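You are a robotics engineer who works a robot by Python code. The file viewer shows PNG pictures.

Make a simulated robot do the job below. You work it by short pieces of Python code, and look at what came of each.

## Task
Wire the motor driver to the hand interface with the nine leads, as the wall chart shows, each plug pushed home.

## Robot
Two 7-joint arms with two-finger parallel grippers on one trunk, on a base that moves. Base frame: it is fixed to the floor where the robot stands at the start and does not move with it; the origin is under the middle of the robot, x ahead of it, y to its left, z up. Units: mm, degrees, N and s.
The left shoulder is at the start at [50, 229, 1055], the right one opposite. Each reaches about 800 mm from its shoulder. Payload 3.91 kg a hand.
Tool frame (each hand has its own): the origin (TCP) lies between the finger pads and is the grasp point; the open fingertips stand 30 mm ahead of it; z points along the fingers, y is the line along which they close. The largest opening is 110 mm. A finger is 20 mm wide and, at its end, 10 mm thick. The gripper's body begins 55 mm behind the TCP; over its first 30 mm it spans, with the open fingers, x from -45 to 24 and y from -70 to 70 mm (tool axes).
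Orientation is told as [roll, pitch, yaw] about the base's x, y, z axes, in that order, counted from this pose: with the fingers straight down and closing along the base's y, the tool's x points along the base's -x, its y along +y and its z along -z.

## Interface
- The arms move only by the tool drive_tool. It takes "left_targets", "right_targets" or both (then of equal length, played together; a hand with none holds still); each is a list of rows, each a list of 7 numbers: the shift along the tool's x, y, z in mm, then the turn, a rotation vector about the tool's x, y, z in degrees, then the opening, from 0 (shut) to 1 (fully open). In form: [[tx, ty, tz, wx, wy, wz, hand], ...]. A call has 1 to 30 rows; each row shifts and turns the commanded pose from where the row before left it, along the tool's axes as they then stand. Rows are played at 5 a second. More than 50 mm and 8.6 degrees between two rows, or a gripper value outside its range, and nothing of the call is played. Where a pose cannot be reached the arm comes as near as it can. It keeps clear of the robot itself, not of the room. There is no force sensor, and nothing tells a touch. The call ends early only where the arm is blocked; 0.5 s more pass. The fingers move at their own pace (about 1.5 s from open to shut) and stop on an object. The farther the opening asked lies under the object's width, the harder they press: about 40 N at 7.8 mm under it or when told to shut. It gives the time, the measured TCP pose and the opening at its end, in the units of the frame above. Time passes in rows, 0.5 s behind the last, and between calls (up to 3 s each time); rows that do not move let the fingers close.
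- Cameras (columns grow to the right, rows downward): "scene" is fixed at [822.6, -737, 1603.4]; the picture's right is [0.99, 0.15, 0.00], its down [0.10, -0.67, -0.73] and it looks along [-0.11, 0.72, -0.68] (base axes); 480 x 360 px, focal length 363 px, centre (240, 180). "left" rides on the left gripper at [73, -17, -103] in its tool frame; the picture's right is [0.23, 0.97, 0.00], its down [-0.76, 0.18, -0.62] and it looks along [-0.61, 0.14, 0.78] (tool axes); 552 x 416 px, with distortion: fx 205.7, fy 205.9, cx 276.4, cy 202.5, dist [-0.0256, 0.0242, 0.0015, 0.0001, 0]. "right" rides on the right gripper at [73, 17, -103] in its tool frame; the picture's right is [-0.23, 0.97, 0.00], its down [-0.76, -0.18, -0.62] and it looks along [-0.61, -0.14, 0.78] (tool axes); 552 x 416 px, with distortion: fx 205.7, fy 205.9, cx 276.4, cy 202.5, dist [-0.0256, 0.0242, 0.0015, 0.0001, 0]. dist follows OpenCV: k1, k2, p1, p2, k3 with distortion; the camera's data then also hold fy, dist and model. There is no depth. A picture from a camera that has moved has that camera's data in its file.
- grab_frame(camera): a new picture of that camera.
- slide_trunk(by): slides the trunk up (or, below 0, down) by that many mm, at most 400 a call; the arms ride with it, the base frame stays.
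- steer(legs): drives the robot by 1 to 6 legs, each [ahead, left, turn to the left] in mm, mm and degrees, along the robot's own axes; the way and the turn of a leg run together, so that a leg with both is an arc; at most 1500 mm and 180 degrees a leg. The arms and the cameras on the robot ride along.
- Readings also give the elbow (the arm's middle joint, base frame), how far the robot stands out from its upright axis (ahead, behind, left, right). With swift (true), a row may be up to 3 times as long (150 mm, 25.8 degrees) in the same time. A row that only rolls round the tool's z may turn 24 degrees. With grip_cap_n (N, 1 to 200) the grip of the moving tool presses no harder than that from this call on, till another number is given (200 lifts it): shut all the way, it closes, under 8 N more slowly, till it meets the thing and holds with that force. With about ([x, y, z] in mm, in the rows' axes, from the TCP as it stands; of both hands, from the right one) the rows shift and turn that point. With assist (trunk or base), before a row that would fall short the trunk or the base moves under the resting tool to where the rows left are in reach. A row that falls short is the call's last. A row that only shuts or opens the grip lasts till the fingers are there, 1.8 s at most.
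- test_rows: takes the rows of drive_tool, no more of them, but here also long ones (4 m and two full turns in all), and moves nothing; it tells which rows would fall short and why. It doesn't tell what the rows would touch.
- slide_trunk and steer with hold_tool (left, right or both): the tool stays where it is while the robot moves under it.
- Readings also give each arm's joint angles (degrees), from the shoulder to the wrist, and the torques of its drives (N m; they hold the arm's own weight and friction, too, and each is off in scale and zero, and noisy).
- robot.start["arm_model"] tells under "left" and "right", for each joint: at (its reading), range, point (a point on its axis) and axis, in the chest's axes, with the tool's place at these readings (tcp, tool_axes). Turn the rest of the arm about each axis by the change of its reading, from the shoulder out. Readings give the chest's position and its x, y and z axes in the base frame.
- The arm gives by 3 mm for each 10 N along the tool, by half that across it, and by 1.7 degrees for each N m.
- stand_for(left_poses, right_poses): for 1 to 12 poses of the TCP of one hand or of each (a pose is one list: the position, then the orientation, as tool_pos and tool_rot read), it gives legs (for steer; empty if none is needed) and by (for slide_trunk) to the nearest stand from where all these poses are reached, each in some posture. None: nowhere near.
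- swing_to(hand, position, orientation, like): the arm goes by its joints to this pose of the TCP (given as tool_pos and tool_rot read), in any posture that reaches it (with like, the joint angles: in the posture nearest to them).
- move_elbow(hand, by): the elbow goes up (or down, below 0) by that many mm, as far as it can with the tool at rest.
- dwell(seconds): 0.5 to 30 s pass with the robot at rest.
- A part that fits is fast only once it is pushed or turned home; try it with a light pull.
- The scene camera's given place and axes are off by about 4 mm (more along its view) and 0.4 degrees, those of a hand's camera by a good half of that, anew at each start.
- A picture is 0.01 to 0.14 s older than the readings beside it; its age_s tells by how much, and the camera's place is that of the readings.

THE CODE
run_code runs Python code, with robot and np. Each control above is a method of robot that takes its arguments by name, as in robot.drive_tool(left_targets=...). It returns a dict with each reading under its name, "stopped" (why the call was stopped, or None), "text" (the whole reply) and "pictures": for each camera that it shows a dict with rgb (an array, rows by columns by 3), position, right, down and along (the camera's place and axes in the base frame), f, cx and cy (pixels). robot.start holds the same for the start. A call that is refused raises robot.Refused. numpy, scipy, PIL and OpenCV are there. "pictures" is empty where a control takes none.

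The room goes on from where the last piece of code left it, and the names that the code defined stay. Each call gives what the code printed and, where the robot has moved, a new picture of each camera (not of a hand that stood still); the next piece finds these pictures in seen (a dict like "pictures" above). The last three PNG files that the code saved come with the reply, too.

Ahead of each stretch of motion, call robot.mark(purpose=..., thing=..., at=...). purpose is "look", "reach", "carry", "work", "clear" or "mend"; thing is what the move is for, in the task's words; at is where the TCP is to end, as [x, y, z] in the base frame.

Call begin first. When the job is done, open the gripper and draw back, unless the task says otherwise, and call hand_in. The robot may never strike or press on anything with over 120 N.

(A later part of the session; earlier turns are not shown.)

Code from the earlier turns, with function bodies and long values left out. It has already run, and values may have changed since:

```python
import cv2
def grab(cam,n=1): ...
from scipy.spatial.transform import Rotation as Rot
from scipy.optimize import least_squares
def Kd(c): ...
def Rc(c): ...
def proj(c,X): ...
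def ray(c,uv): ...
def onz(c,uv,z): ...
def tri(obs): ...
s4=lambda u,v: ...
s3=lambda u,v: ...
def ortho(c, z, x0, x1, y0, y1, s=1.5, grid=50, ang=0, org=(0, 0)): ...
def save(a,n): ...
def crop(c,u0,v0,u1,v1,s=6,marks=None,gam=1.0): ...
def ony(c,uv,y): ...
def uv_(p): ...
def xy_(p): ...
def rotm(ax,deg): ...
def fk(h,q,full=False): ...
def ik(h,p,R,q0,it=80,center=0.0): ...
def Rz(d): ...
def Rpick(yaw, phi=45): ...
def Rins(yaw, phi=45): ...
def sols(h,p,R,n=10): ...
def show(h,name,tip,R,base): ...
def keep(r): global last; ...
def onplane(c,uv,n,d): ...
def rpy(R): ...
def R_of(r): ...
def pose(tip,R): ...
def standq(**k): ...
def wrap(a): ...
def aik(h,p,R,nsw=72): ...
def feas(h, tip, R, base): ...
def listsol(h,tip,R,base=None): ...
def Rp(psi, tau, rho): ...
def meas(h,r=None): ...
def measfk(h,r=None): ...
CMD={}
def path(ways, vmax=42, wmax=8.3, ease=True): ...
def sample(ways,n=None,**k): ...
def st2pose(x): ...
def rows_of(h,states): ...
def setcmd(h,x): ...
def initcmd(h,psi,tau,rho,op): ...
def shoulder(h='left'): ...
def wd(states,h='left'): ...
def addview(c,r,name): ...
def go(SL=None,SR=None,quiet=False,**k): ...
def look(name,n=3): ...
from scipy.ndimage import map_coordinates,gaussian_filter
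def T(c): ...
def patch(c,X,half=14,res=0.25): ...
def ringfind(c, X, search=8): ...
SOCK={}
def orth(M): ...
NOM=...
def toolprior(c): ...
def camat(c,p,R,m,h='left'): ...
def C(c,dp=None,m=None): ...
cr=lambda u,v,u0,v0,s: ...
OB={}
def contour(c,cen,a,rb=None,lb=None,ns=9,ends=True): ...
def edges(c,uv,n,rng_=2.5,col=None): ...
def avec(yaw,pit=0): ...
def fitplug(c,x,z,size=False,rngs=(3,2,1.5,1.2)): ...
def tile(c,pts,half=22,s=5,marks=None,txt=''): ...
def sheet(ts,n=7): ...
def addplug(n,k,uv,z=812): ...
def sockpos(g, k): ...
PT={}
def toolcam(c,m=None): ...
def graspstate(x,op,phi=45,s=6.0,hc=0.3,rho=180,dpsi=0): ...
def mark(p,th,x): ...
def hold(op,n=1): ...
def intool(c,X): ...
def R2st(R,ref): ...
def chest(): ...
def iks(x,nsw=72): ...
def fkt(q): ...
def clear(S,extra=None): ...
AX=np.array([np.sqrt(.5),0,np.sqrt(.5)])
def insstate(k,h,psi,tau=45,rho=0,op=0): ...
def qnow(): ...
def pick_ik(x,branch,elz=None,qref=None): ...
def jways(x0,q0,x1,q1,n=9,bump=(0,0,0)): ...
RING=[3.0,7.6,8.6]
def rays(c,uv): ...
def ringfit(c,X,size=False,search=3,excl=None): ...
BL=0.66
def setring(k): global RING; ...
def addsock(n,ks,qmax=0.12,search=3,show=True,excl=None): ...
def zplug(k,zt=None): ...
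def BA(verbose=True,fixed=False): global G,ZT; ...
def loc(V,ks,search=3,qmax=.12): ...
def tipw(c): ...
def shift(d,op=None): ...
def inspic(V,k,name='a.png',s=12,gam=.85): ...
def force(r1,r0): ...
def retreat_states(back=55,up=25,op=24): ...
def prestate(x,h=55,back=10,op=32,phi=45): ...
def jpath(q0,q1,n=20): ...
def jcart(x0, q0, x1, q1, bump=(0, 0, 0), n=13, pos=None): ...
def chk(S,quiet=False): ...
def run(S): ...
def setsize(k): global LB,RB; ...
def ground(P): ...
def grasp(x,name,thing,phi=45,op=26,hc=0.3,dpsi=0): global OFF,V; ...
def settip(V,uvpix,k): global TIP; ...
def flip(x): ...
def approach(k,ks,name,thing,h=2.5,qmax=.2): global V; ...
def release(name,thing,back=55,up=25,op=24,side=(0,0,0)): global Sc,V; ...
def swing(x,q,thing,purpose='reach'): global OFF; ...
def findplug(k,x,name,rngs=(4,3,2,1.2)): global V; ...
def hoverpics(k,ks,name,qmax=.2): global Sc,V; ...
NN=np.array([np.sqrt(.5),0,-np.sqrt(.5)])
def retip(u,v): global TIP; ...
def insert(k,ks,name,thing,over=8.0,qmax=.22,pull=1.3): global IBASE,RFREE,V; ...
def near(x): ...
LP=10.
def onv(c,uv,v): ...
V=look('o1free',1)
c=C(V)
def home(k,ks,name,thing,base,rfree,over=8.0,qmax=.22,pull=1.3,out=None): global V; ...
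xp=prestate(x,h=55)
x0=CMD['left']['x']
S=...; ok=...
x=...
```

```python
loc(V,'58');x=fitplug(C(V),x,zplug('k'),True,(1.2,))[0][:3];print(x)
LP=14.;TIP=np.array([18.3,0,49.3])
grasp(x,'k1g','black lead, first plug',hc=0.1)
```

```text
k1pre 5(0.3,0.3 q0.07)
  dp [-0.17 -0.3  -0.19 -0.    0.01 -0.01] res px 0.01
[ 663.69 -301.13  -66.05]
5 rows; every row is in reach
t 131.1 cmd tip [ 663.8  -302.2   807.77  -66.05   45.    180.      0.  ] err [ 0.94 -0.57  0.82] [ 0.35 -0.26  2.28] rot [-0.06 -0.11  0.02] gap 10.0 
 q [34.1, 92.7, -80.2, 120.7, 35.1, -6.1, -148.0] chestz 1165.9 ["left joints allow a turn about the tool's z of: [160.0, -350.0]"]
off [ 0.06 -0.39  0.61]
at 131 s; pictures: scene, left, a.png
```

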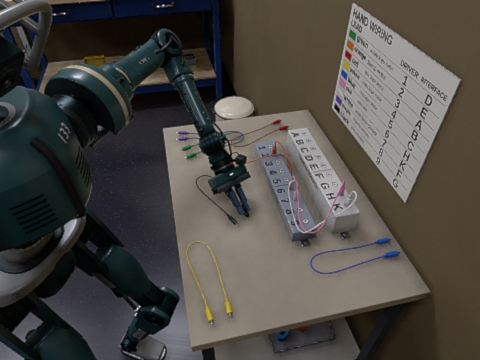

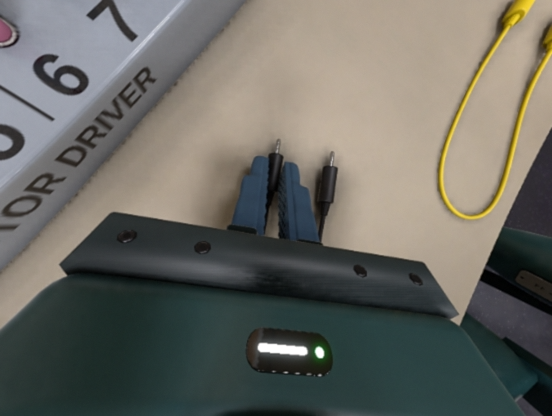

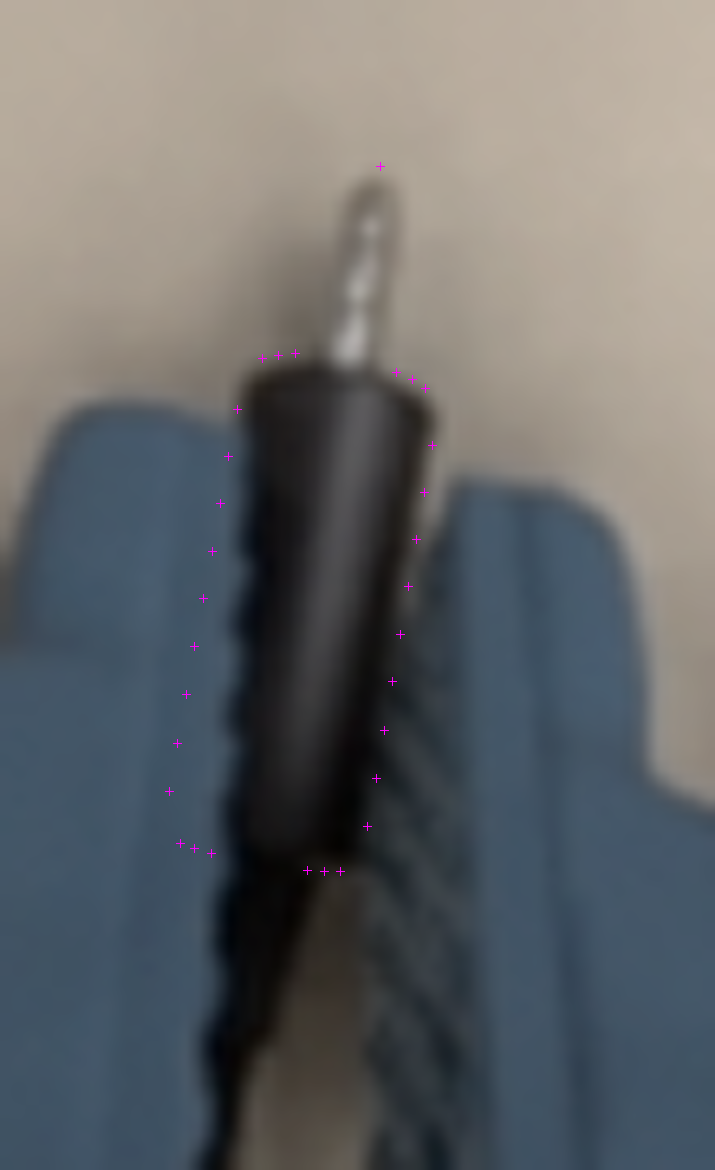

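```python
settip(V,cr(376,177,250,125,13),'k');print(NN@TIP,AX@TIP)
OFF=np.array([0.,0,.4]);x0=CMD['left']['x'];xg=insstate('9',62,-15)
S=sample([x0,x0+[4,-12,40,3,0,-14,0],[725,-385,925,-42,45,90,0],[785,-400,945,-22,45,22,0],xg]);print(clear(S,TIP))
if chk(S):
    mark('carry','black lead, first plug to driver socket 9',insstate('9',6,-15));run(S)
    Sc=grab('scene',2);V=look('k1h0',1);V=look('k1h0',2);c=loc(V,'4589');save(crop(V,150,0,450,230,5,proj(c,[tipw(c)-[0,0,h] for h in(0,15,30,45,60)])),'a.png');save(crop(Sc,180,130,380,290,7),'b.png')
```

```text
TIP [17.45 -0.02 49.77]
-22.858002209558958 47.53257136206206
[20, 36, 46, 55, 63, 70, 77, 83, 89, 95, 99, 104, 108, 111, 112, 114, 75, 77, 78, 78, 79, 79, 79, 78, 74, 68, 61]
27 rows; every row is in reach
t 137.0 cmd tip [ 807.13 -396.19  928.22  -15.     45.     -0.      0.  ] err [-0.51  0.48  0.26] [-0.43  0.85  0.31] rot [-0.09 -0.08  0.23] gap 10.0 
 q [46.3, 59.6, -52.9, 115.1, 29.2, -77.6, 67.6] chestz 1165.8 ["left joints allow a turn about the tool's z of: [260.0, -180.0]"]
k1h0 8-X(-0.1,0.3 q0.23) 9-X(0.0,0.2 q0.15)
at 137 s; pictures: scene, left, a.png, b.png
```

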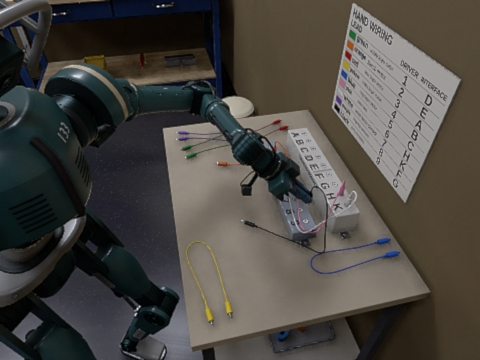

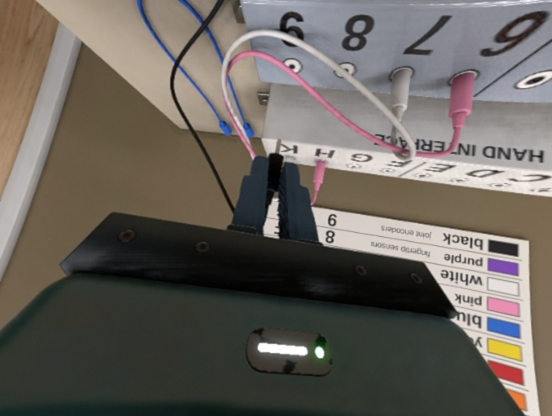

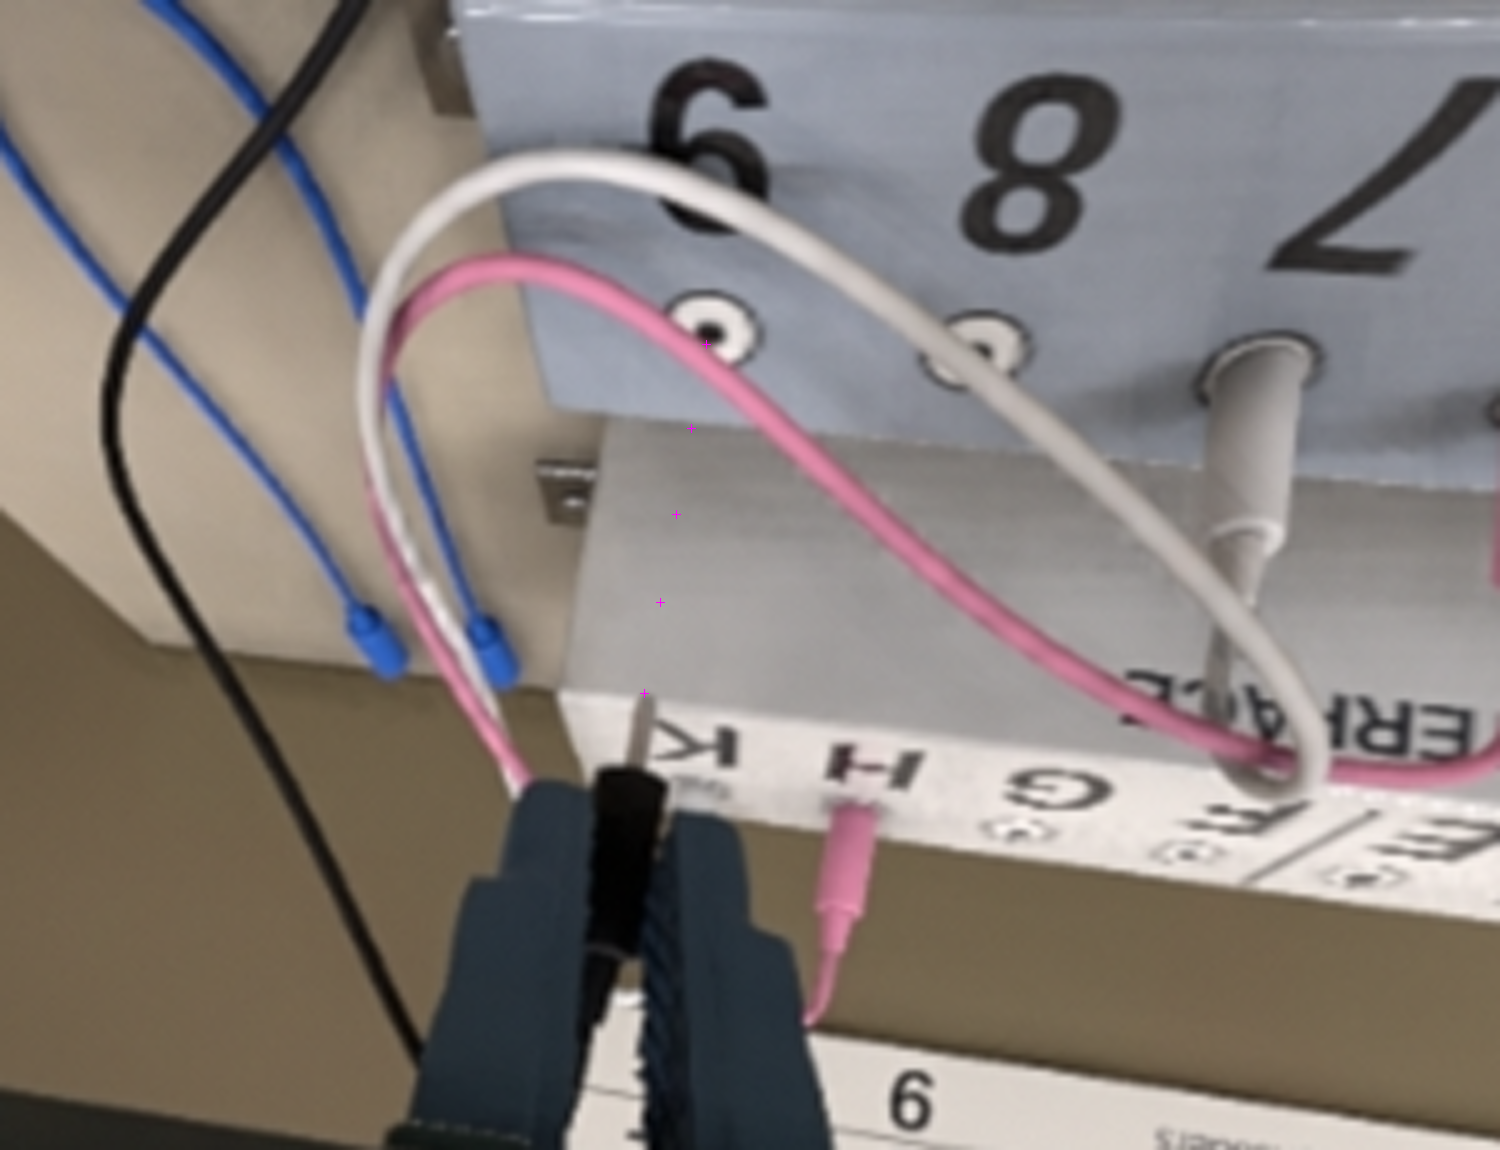

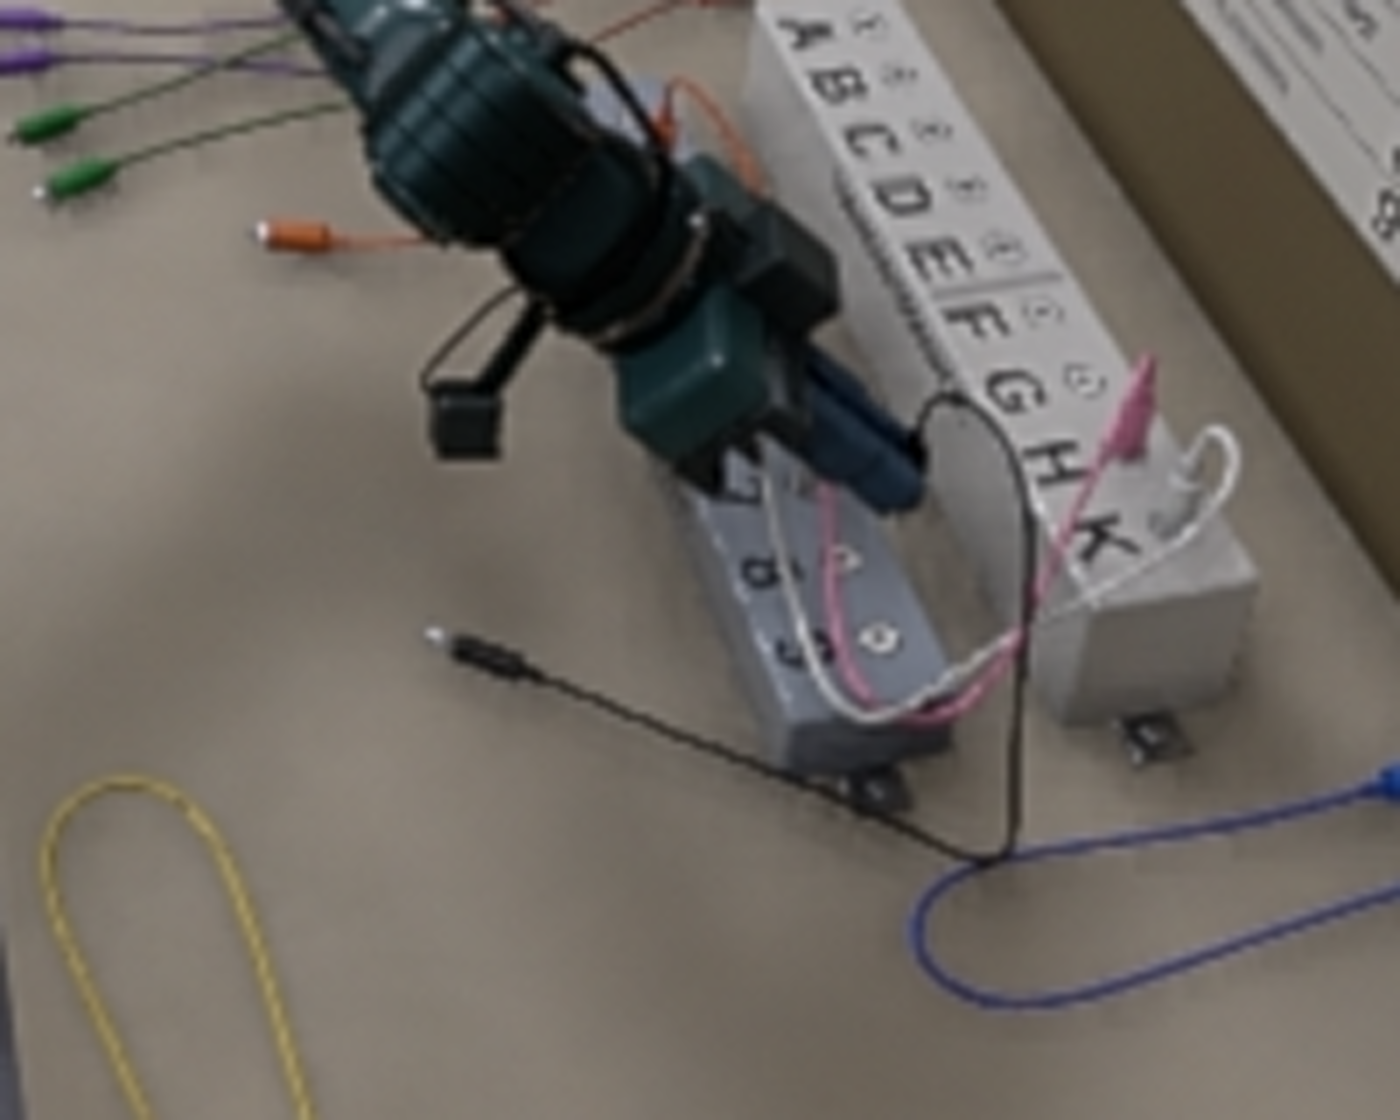

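```python
from scipy.interpolate import splprep,splev
def curve3(cA,ptsA,cB,ptsB,zr=(801,960)):
    tck,_=splprep(np.array(ptsB).T,s=0,k=min(3,len(ptsB)-1));Bq=np.array(splev(np.linspace(0,1,400),tck)).T
    out=[]
    for u in ptsA:
        r=ray(cA,u);s=np.linspace(30,1200,2400);P=cA['position']+s[:,None]*r;P=P[(P[:,2]>zr[0])&(P[:,2]<zr[1])]
        uv=proj(cB,P);d=np.linalg.norm(uv[:,None]-Bq[None],axis=2).min(1)
        mins=[i for i in range(1,len(d)-1) if d[i]<=d[i-1] and d[i]<d[i+1] and d[i]<0.8]
        mm=[]
        for i in mins:
            if not mm or np.linalg.norm(P[i]-mm[-1])>6: mm.append(P[i])
        out.append(mm);print(np.round(u),[np.round(m).astype(int).tolist() for m in mm])
    return out
cs=C(Sc);hp=lambda L:[cr(u,v,150,0,5) for u,v in L];sp=lambda L:[cr(u,v,180,130,7) for u,v in L]
print('pink');curve3(C(V),hp([(1100,680),(950,580),(820,465),(710,365),(600,290),(510,266),(430,298)]),cs,sp([(822,430),(826,490),(831,550),(835,610),(848,670),(875,706),(925,720),(970,700),(1015,650)]))
print('white');curve3(C(V),hp([(1200,580),(1080,460),(950,345),(820,260),(700,200),(580,165),(470,185),(390,275)]),cs,sp([(760,420),(770,500),(785,570),(805,640),(830,692),(870,716),(920,702),(980,660)]))
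print(SOCK['8'],SOCK['9'])
```

```text
pink
[370. 136.] []
[340. 116.] [[797, -355, 886]]
[314.  93.] [[793, -375, 873]]
[292.  73.] [[790, -393, 862], [856, -403, 806]]
[270.  58.] [[787, -409, 854], [828, -421, 816]]
[252.  53.] [[788, -423, 851], [807, -431, 833]]
[236.  59.] [[785, -432, 859], [799, -440, 846]]
white
[390. 116.] [[778, -329, 894]]
[366.  92.] [[777, -344, 881]]
[340.  69.] [[777, -361, 867]]
[314.  52.] [[777, -379, 856]]
[290.  40.] [[777, -396, 849], [822, -405, 802]]
[266.  33.] [[779, -413, 843], [798, -419, 823]]
[244.  37.] [[779, -428, 846]]
[228.  55.] [[768, -430, 872], [789, -442, 852]]
[ 808.86 -354.63  840.31] [ 808.71 -396.63  840.31]
at 137 s; pictures: none, as the robot has not moved
```

```python
TIP=TIP+0.3*NN
OFF=np.array([-.3,.4,.3]);xg=insstate('9',6,-15);S=np.array([xg+[4,0,36,0,0,0,0],xg+[4,0,18,0,0,0,0],xg+[2,0,7,0,0,0,0],xg])
go(S);hoverpics('9','4589','k1h')
```

```text
t 138.1 cmd tip [ 807.72 -396.67  872.32  -15.     45.      0.      0.  ] err [ 0.07 -0.69  2.26] [-0.26  0.14  1.05] rot [-0.08 -0.29  0.1 ] gap 10.0 
 q [40.6, 57.6, -55.1, 111.0, 22.4, -71.5, 70.3] chestz 1165.8 ["left joints allow a turn about the tool's z of: [280.0, -170.0]"]
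k1h 8(1.7,0.5 q0.07) 9(1.6,-0.0 q0.10)
  dp [ 0.04 -0.26 -0.84 -0.01  0.    0.  ] res px 0.05
tip-socket [ 0.11 -1.55  7.24] off [-0.43 -1.13  1.43]
at 139 s; pictures: scene, left, a.png, b.png
```

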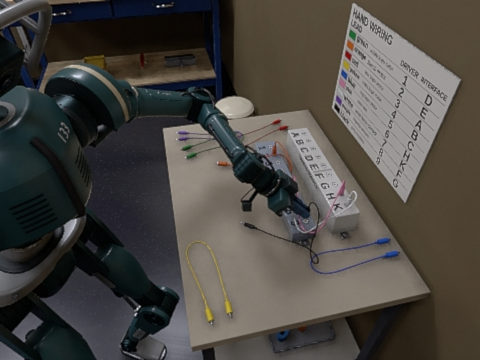

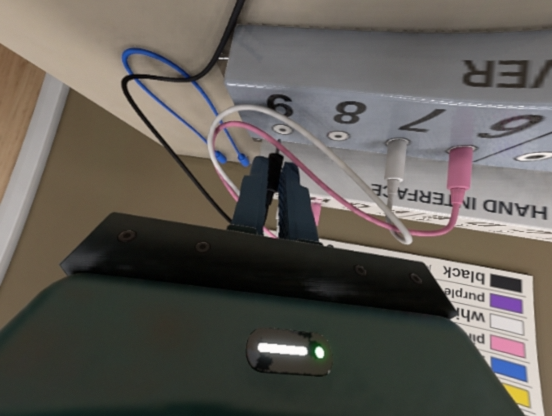

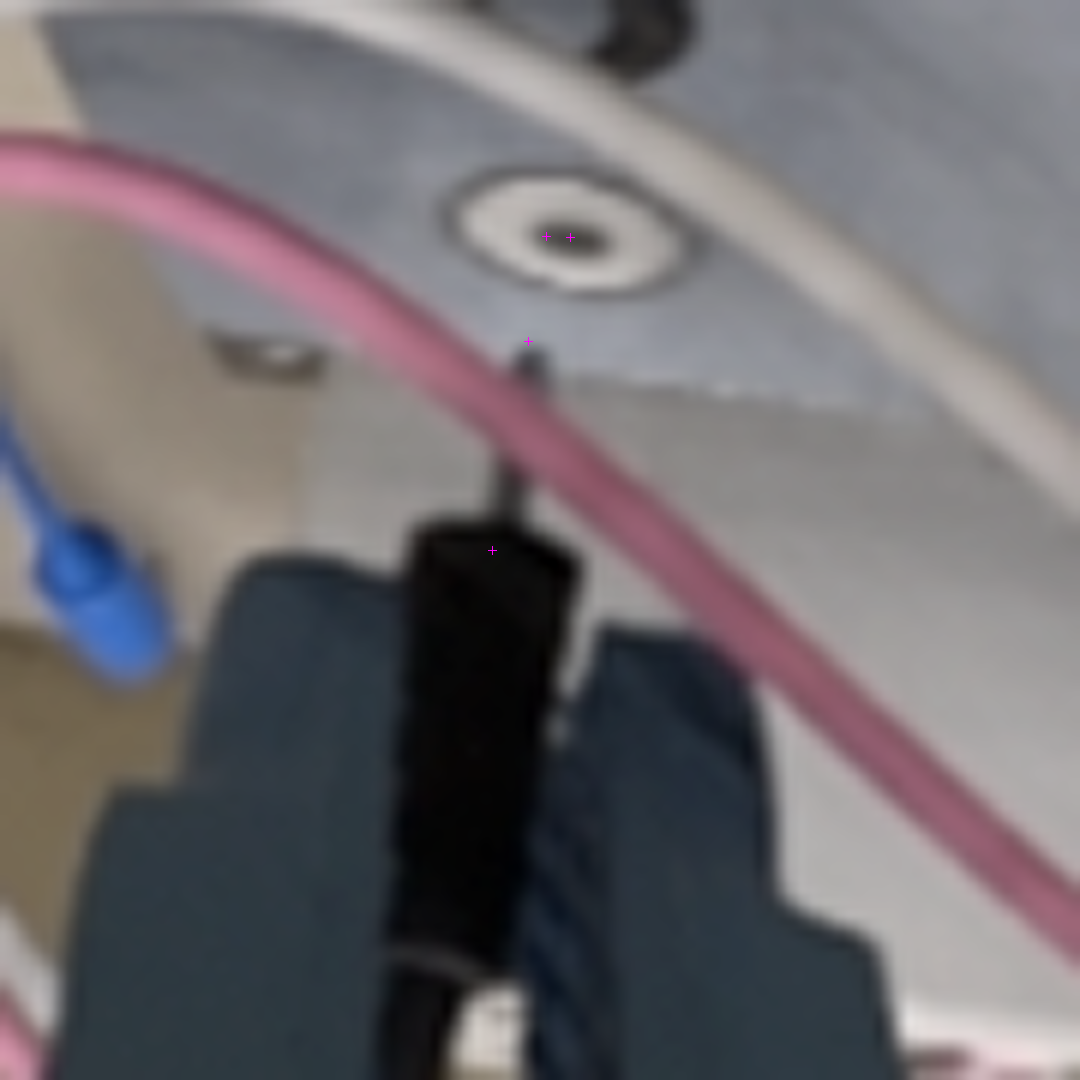

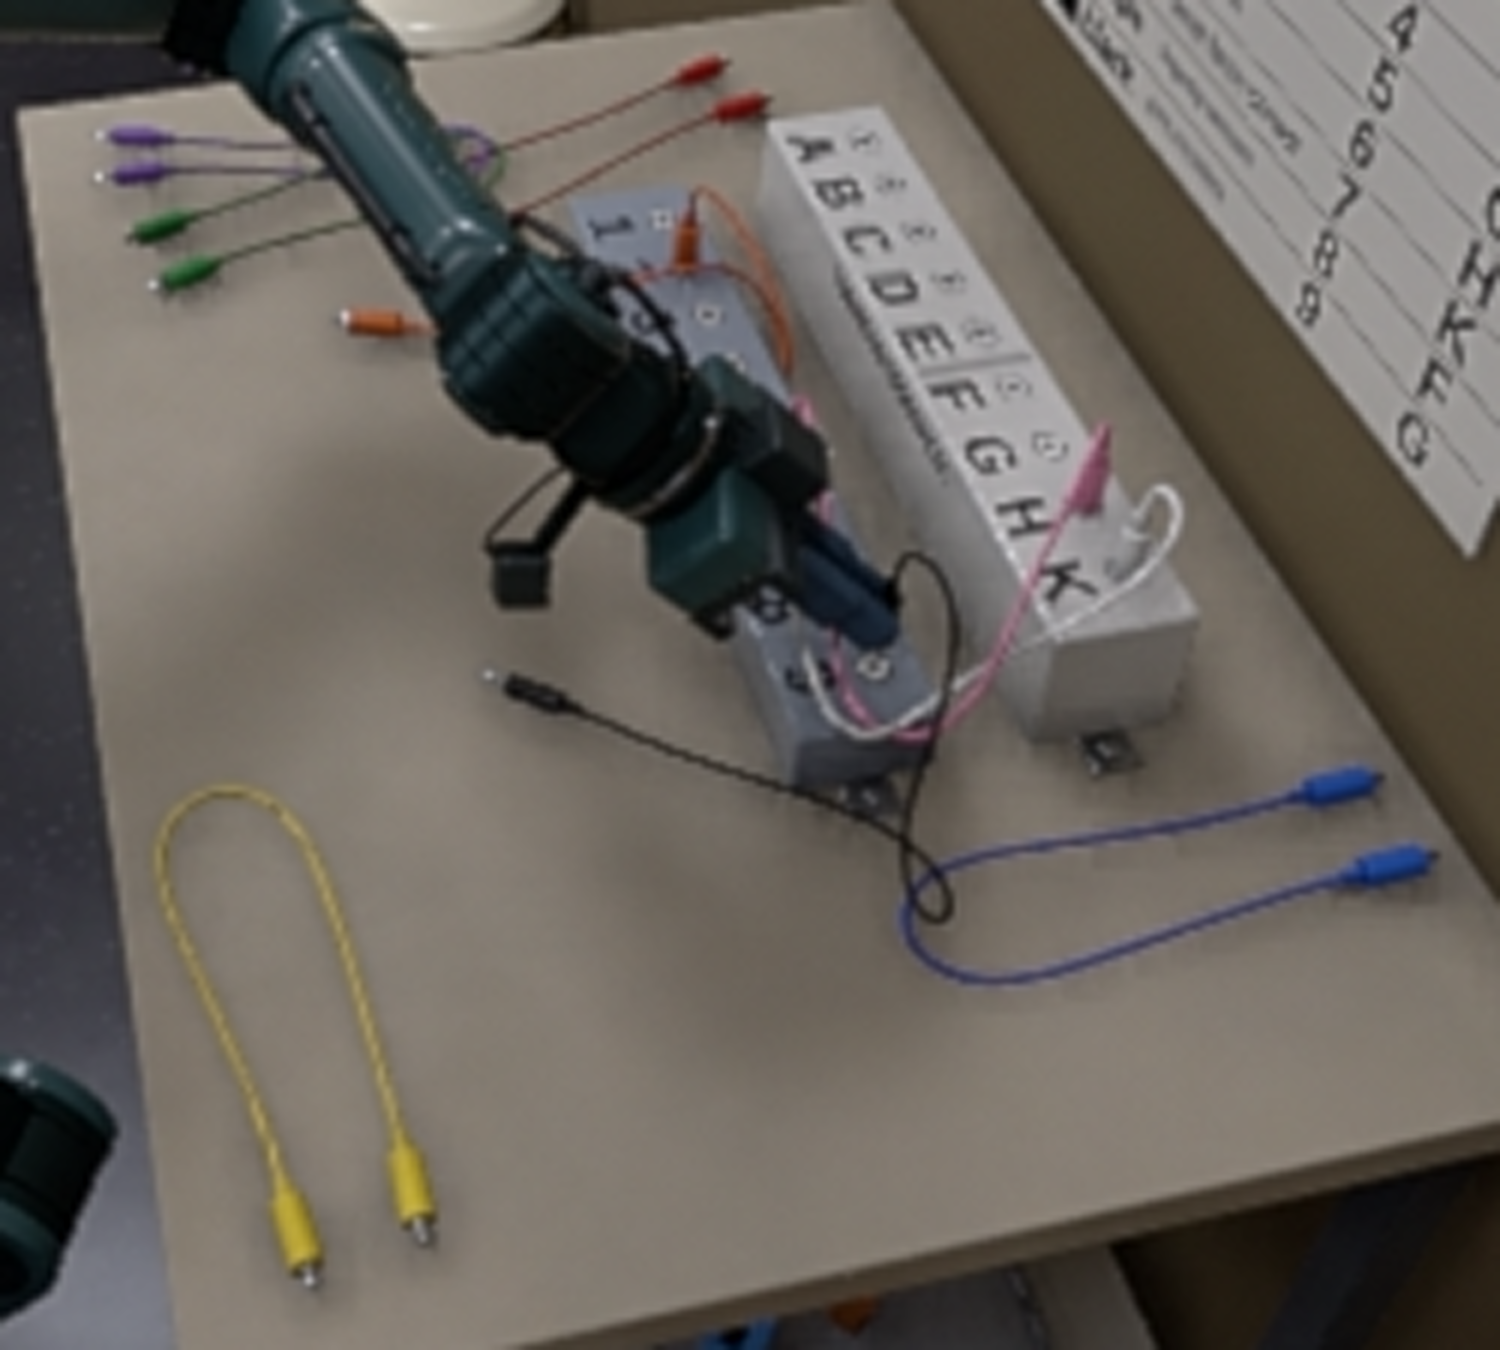

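```python
def ringfit(c,X,size=False,search=3,excl=None):
    X=np.array(X,float);th=np.linspace(0,2*np.pi,16);cir=np.c_[np.cos(th),np.sin(th),0*th];b=proj(c,X+15*cir);bi=proj(c,X+5*cir);Hh,Ww=c['rgb'].shape[:2]
    if ((X+15*cir-c['position'])@c['along']).min()<20 or bi.min()<1 or bi[:,0].max()>Ww-2 or bi[:,1].max()>Hh-2: return None
    u0,v0=np.maximum(np.floor(b.min(0)).astype(int)-2,0);u1,v1=np.minimum(np.ceil(b.max(0)).astype(int)+3,[Ww,Hh])
    ss=4 if (u1-u0)*(v1-v0)<3000 else 2;uu=u0-.5+(np.arange((u1-u0)*ss)+.5)/ss;vv=v0-.5+(np.arange((v1-v0)*ss)+.5)/ss;U,W=np.meshgrid(uu,vv)
    d=rays(c,np.c_[U.ravel(),W.ravel()]);Pw=c['position']+d*((X[2]-c['position'][2])/d[:,2])[:,None];A=(Pw[:,0]-X[0]).reshape(U.shape);B=(Pw[:,1]-X[1]).reshape(U.shape)
    Irgb=c['rgbf'][v0:v1,u0:u1];I=Irgb.mean(2);ds=lambda a:a.reshape(v1-v0,ss,u1-u0,ss).mean((1,3))
    def model(x):
        rr=np.hypot(A-x[0],B-x[1]);return [ds(gaussian_filter(np.clip((r-rr)/.4+.5,0,1),BL*ss)) for r in RING]
    def res(x,msk,ret=False):
        m=model(x);M=np.stack([m[0]+m[2]-m[1],m[1]-m[0],1-m[2]],-1)[msk];y=I[msk];w=np.ones(len(y))
        for _ in range(3):
            co=np.linalg.lstsq(M*w[:,None],y*w,rcond=None)[0];e=M@co-y;w=1/np.sqrt(1+(e/10)**2)
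        return (e,co) if ret else e
    a,b_=ds(A),ds(B);sat=(Irgb.max(2)-Irgb.min(2))>32
    ex=~cv2.dilate(sat.astype(np.uint8),np.ones((3,3),np.uint8)).astype(bool)   # leave out coloured cables
    if (ex&(np.hypot(a,b_)<9)).sum()<0.5*(np.hypot(a,b_)<9).sum(): return None
    best=None
    for dx in np.arange(-search,search+.1,1.5):
        for dy in np.arange(-search,search+.1,1.5):
            x=np.r_[dx,dy];e=np.abs(res(x,(np.hypot(a,b_)<13)&ex)).mean()
            if best is None or e<best[0]:best=(e,x)
    x=best[1]+1e-3
    for _ in range(2):
        msk=(np.hypot(a-x[0],b_-x[1])<11.5)&ex;x=least_squares(res,x,args=(msk,),loss='soft_l1',f_scale=8,max_nfev=15).x
    e,co=res(x,msk,True)
    return dict(uv=proj(c,X+[x[0],x[1],0])[0],d=x,q=np.sqrt((e**2).mean())/max(co[1]-co[0],1),co=co)
V['dp']=np.zeros(6);c=loc(V,'589',qmax=.2);retip(531,344);print(tipw(c)-SOCK['9'])
insert('9','58','k1','black lead, first plug into driver socket 9')
```

```text
k1h 5(1.6,2.3 q0.08) 8(1.7,0.5 q0.07) 9(1.6,-0.0 q0.10)
  dp [ 0.36 -0.26 -1.01 -0.   -0.   -0.02] res px 0.04
TIP [17.58  0.21 49.48] perp -22.55800220955897 along 47.41297217053347
[ 0.48 -1.35  7.2 ]
t 139.8 cmd tip [ 807.24 -395.32  858.13  -15.     45.      0.      0.  ] err [-0.86 -0.72  7.56] [-0.97 -2.42  6.27] rot [-0.25 -0.66  0.13] gap 10.0 
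 q [39.2, 57.5, -55.3, 110.5, 20.5, -70.0, 71.2] chestz 1165.3 ["left joints allow a turn about the tool's z of: [280.0, -170.0]"]
k1i 5-X(3.9,-1.3 q4.34) 8-X(8.3,5.8 q20.13)
IN [-0.45  0.61 -2.66] [ 1.47 -0.69 -8.43]
at 140 s; pictures: scene, left, a.png
```

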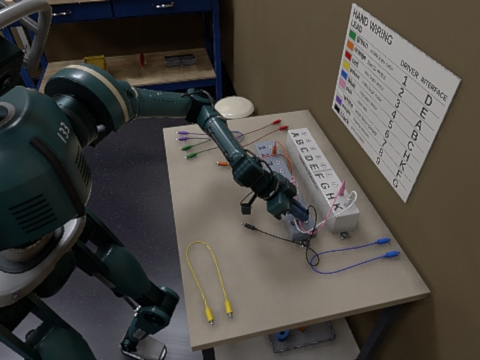

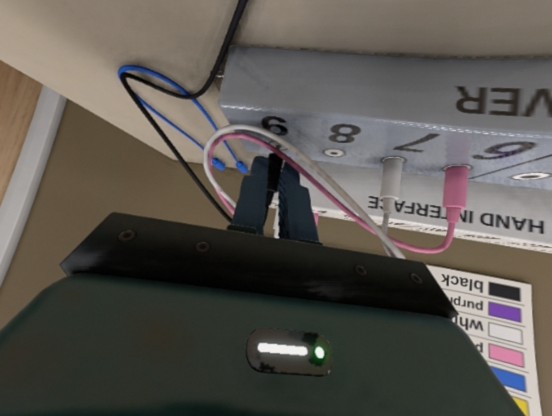

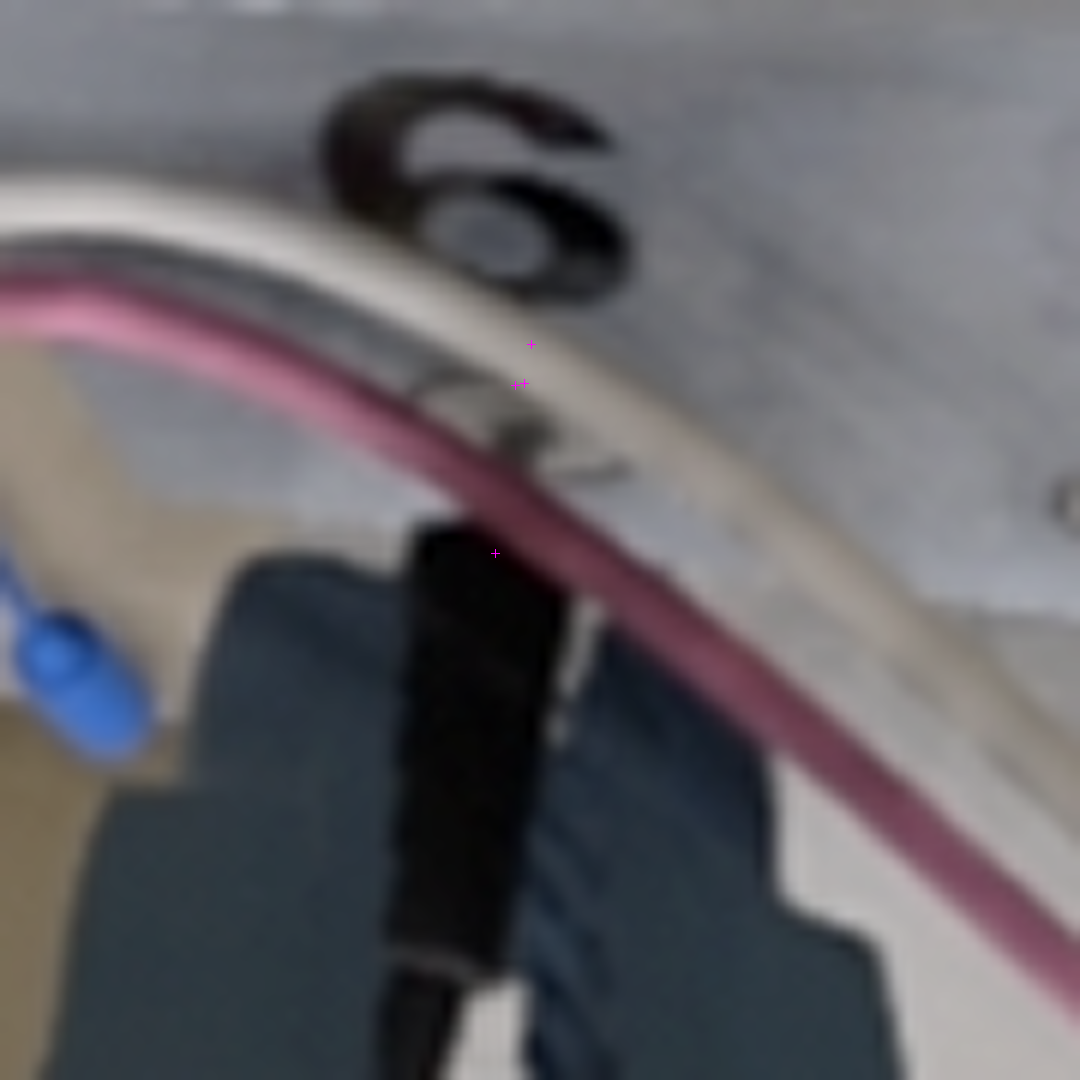

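```python
def toolprior(c):
    h=c.get('hand','left');p,R=meas(h,c['r']);ct=T(c)
    R2_=Rc(ct).T@NOM[h][1];pc=ct['position']-R@NOM[h][0]
    if np.linalg.norm(pc-p)>3.0: return ct['position']-R2_@NOM[h][0],R2_
    R=R@Rot.from_rotvec(0.2*Rot.from_matrix(R.T@R2_).as_rotvec()).as_matrix()
    return 0.5*(p+ct['position']-R@NOM[h][0]),R
V=look('k1i2',2);c=C(V);print(tipw(c)-SOCK['9']);c=loc(V,'58',qmax=.2,search=4.5);print(tipw(c)-SOCK['9']);save(crop(V,200,90,552,230,4,proj(c,[SOCK[k] for k in '56789'])),'a.png')
```

```text
[-0.77  1.1  -5.59]
k1i2 5(0.1,1.9 q0.10) 8(0.2,1.3 q0.10)
  dp [ 0.53 -1.17 -0.29 -0.   -0.   -0.02] res px 0.02
[-0.24 -0.08 -5.88]
at 140 s; pictures: a.png
```

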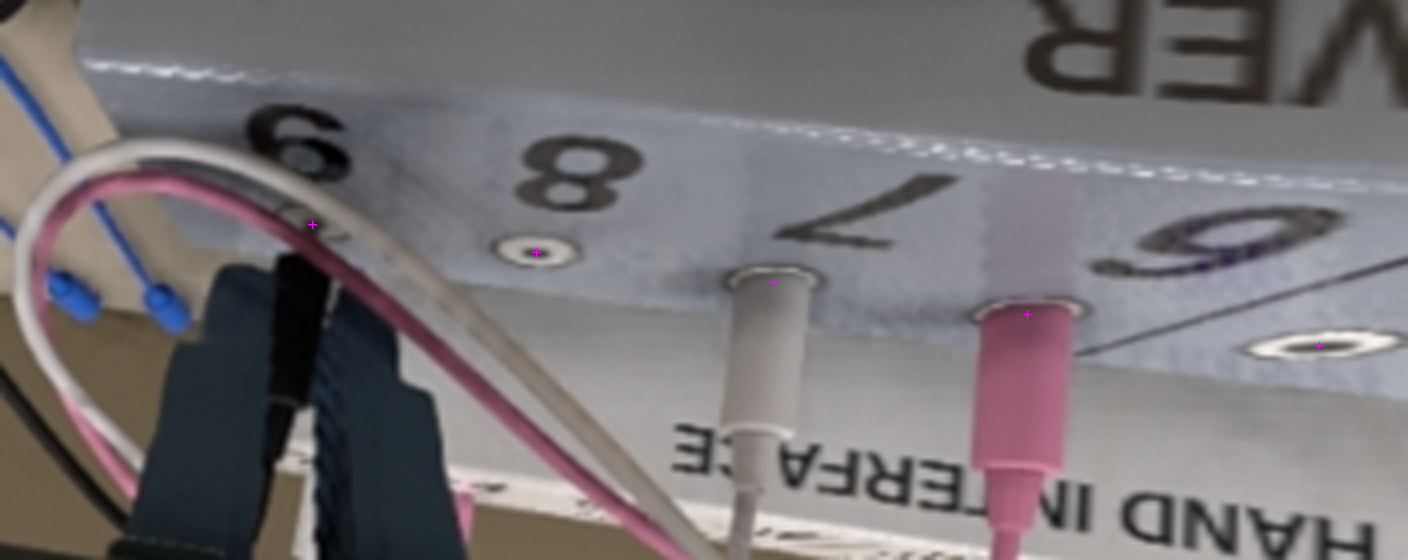

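```python
home('9','58','k1','black lead, first plug into driver socket 9',IBASE+[0,0.4,0,0,0,0,0],RFREE)
```

```text
t 141.5 cmd tip [ 807.24 -394.92  843.13  -15.     45.      0.      0.  ] err [-1.12 -1.24  8.66] [-2.02 -2.99  8.27] rot [-0.57 -0.78 -0.16] gap 10.0 
 q [39.2, 57.4, -57.5, 109.4, 19.1, -68.2, 72.9] chestz 1165.1 ["left joints allow a turn about the tool's z of: [290.0, -170.0]"]
k1s 5(-2.3,-2.3 q0.15) 8(-2.1,0.1 q0.11)
  dp [-0.4  -0.32  0.86  0.02 -0.    0.01] res px 0.04
PRESS [ -0.8   -0.08 -13.49] [  3.73  -0.95 -12.54]
at 142 s; pictures: scene, left, a.png
```

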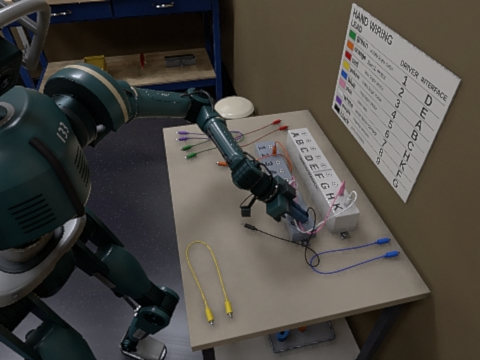

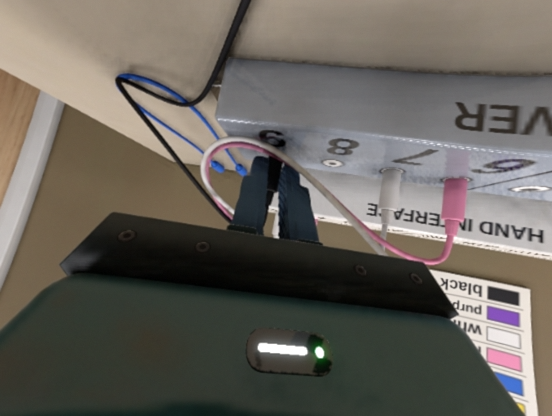

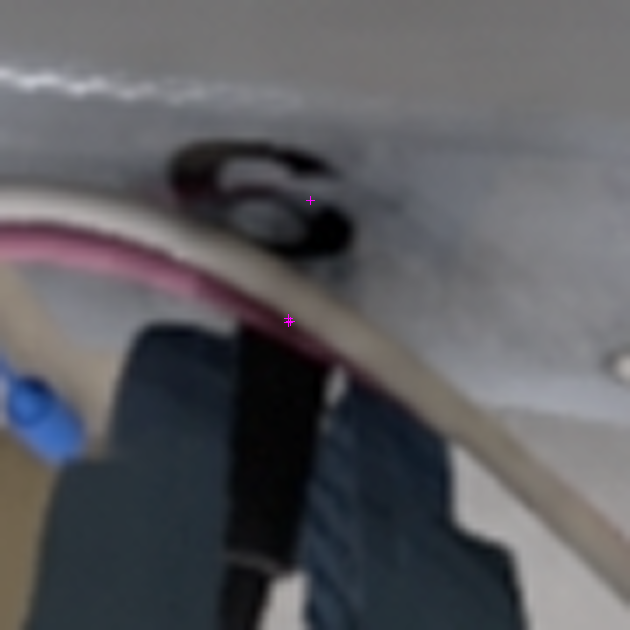

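```python
import inspect
mark('work','black plug in socket 9',shift([0,0,-2.5]))
go(np.array([shift([0,0,-2.5])]));V=look('k9s2',2);c=loc(V,'58',qmax=.22);e=tipw(c)-SOCK['9'];print('PRESS',e,force(last,RFREE));inspic(V,'9',s=12)
```

```text
t 142.0 cmd tip [ 807.24 -394.92  840.63  -15.     45.      0.      0.  ] err [-1.21 -1.2  10.96] [-1.97  0.32 11.89] rot [-0.56 -1.3   0.09] gap 10.0 
 q [39.0, 57.4, -57.4, 109.4, 18.5, -68.0, 73.1] chestz 1165.5 ["left joints allow a turn about the tool's z of: [290.0, -170.0]"]
k9s2 5(-3.9,-2.4 q0.14) 8(-3.7,0.1 q0.11)
  dp [ 0.92 -0.38  0.91  0.02 -0.01 -0.02] res px 0.03
PRESS [ -0.07  -0.14 -13.77] [  6.2   -2.3  -18.29]
at 142 s; pictures: scene, a.png
```

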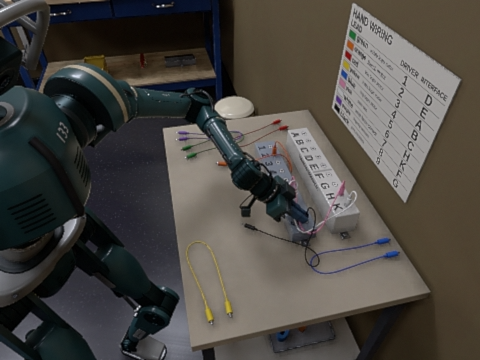

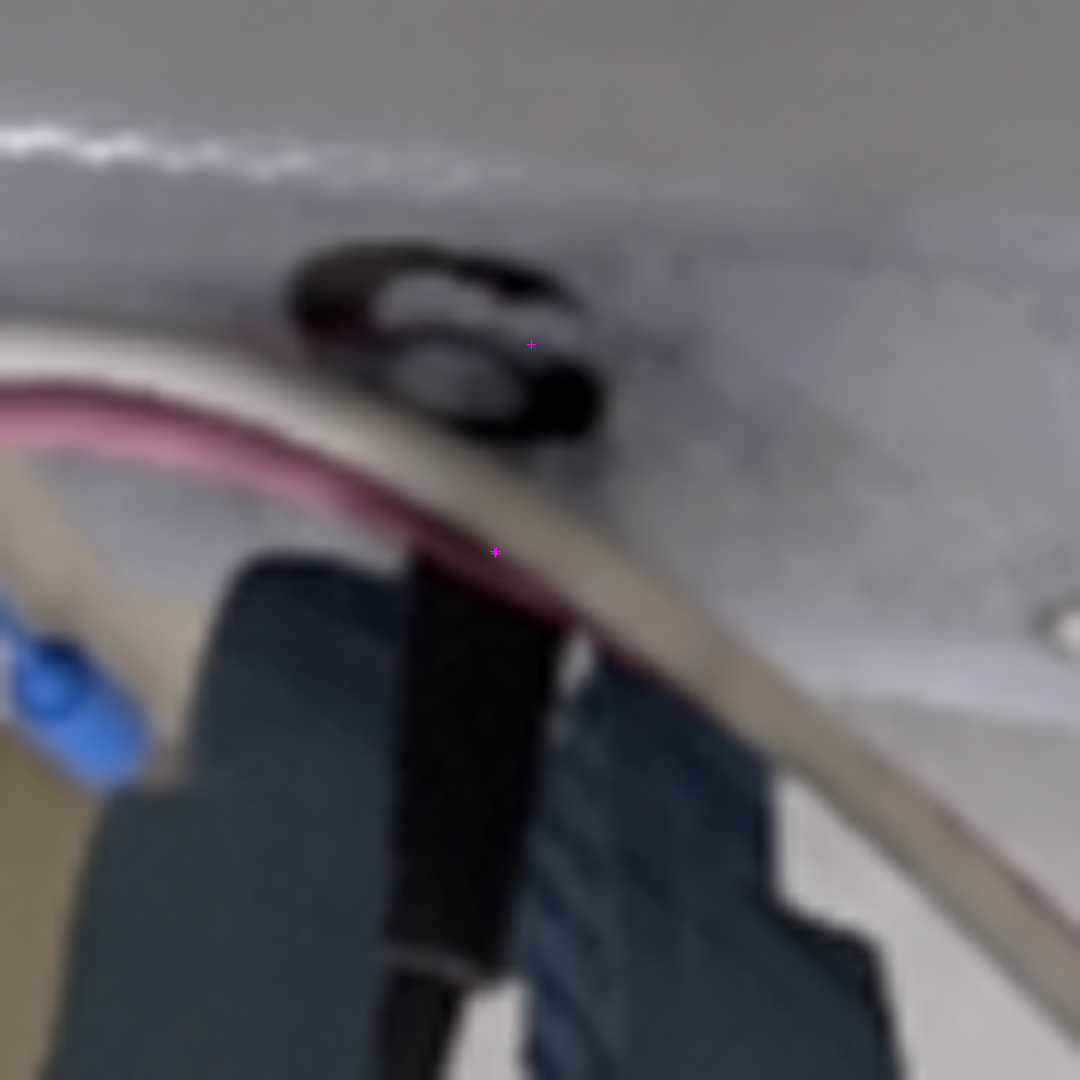

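```python
base=IBASE+np.array([0,.4,0,0,0,0,0]);at=lambda dep:base-np.array([0,0,dep,0,0,0,0])
mark('work','black plug in socket 9',at(LP-1.3))
go(np.array([at(LP+2),at(LP-1.3)]));V=look('k9p',2);c=loc(V,'58',qmax=.22);e=tipw(c)-SOCK['9'];print('PULL',e,force(last,RFREE));inspic(V,'9',s=12)
```

```text
t 142.6 cmd tip [ 807.24 -394.92  852.43  -15.     45.      0.      0.  ] err [-1.03 -0.19 -0.44] [-1.53 -2.54  0.94] rot [-0.21 -0.25 -0.04] gap 10.0 
 q [39.5, 57.5, -57.2, 109.5, 20.2, -68.6, 72.2] chestz 1165.9 ["left joints allow a turn about the tool's z of: [290.0, -170.0]"]
k9p 5(-0.9,0.3 q0.11) 8(-1.0,0.4 q0.10)
  dp [ 0.74 -0.45  0.09 -0.01 -0.   -0.01] res px 0.02
PULL [ -0.21  -0.14 -13.68] [-0.46  2.94  2.63]
at 143 s; pictures: scene, a.png
```

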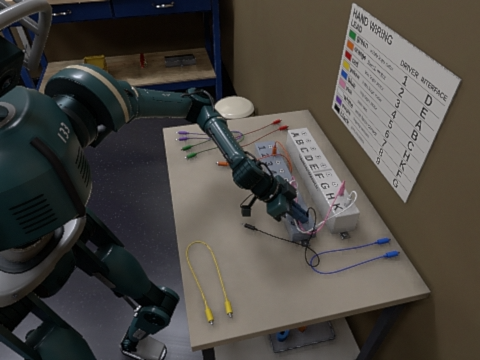

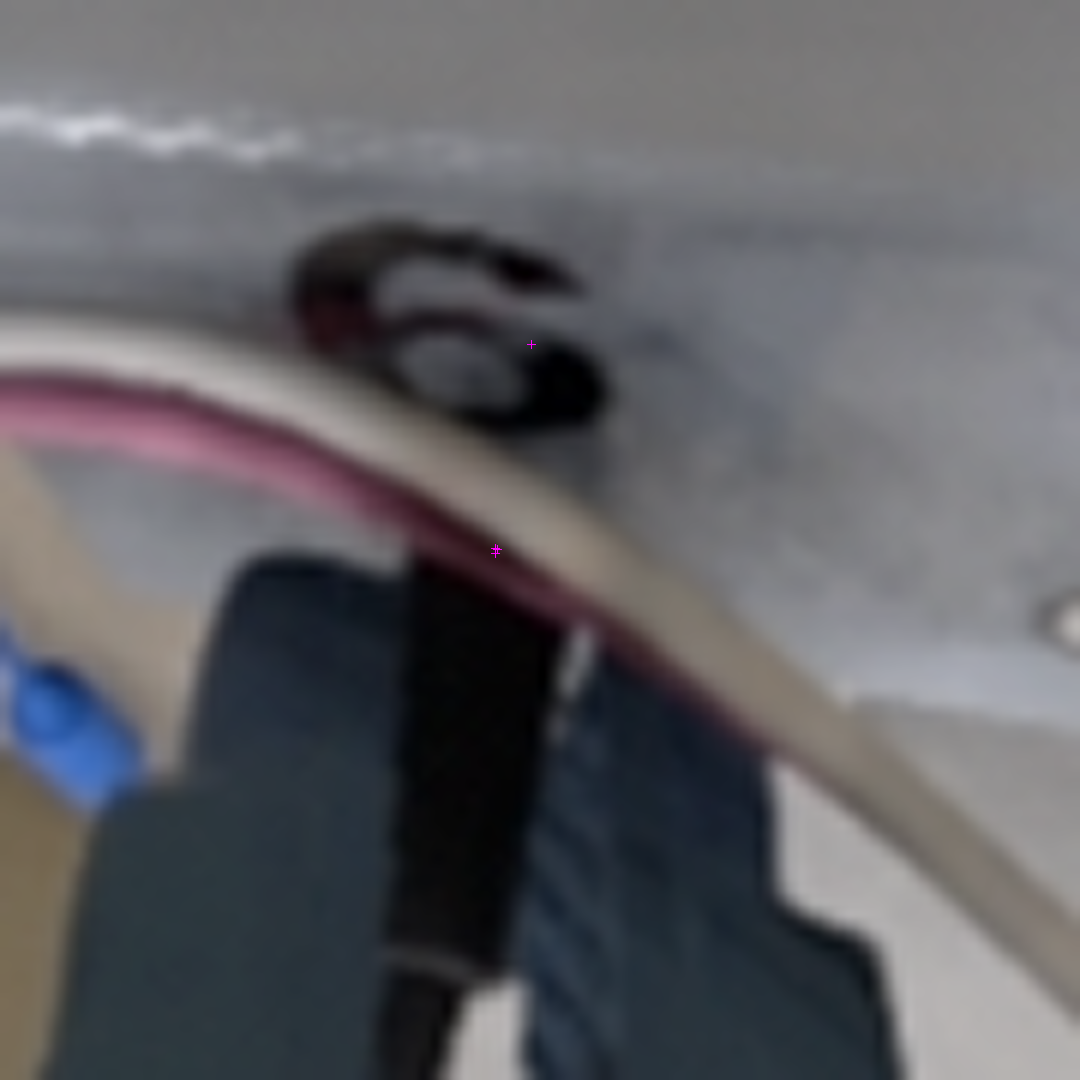

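```python
release('k9r','black plug in socket 9',back=55,up=35,op=24)
```

```text
t 144.3 cmd tip [ 769.67 -384.86  926.32  -15.     45.      0.     32.  ] err [-0.23 -0.69  0.97] [-0.89 -0.92  2.56] rot [ 0.18 -0.15 -0.09] gap 31.7 
 q [42.9, 63.0, -52.4, 123.6, 27.8, -80.5, 71.7] chestz 1166.2 ["left joints allow a turn about the tool's z of: [260.0, -170.0]"]
at 144 s; pictures: scene, left, b.png, a.png
```

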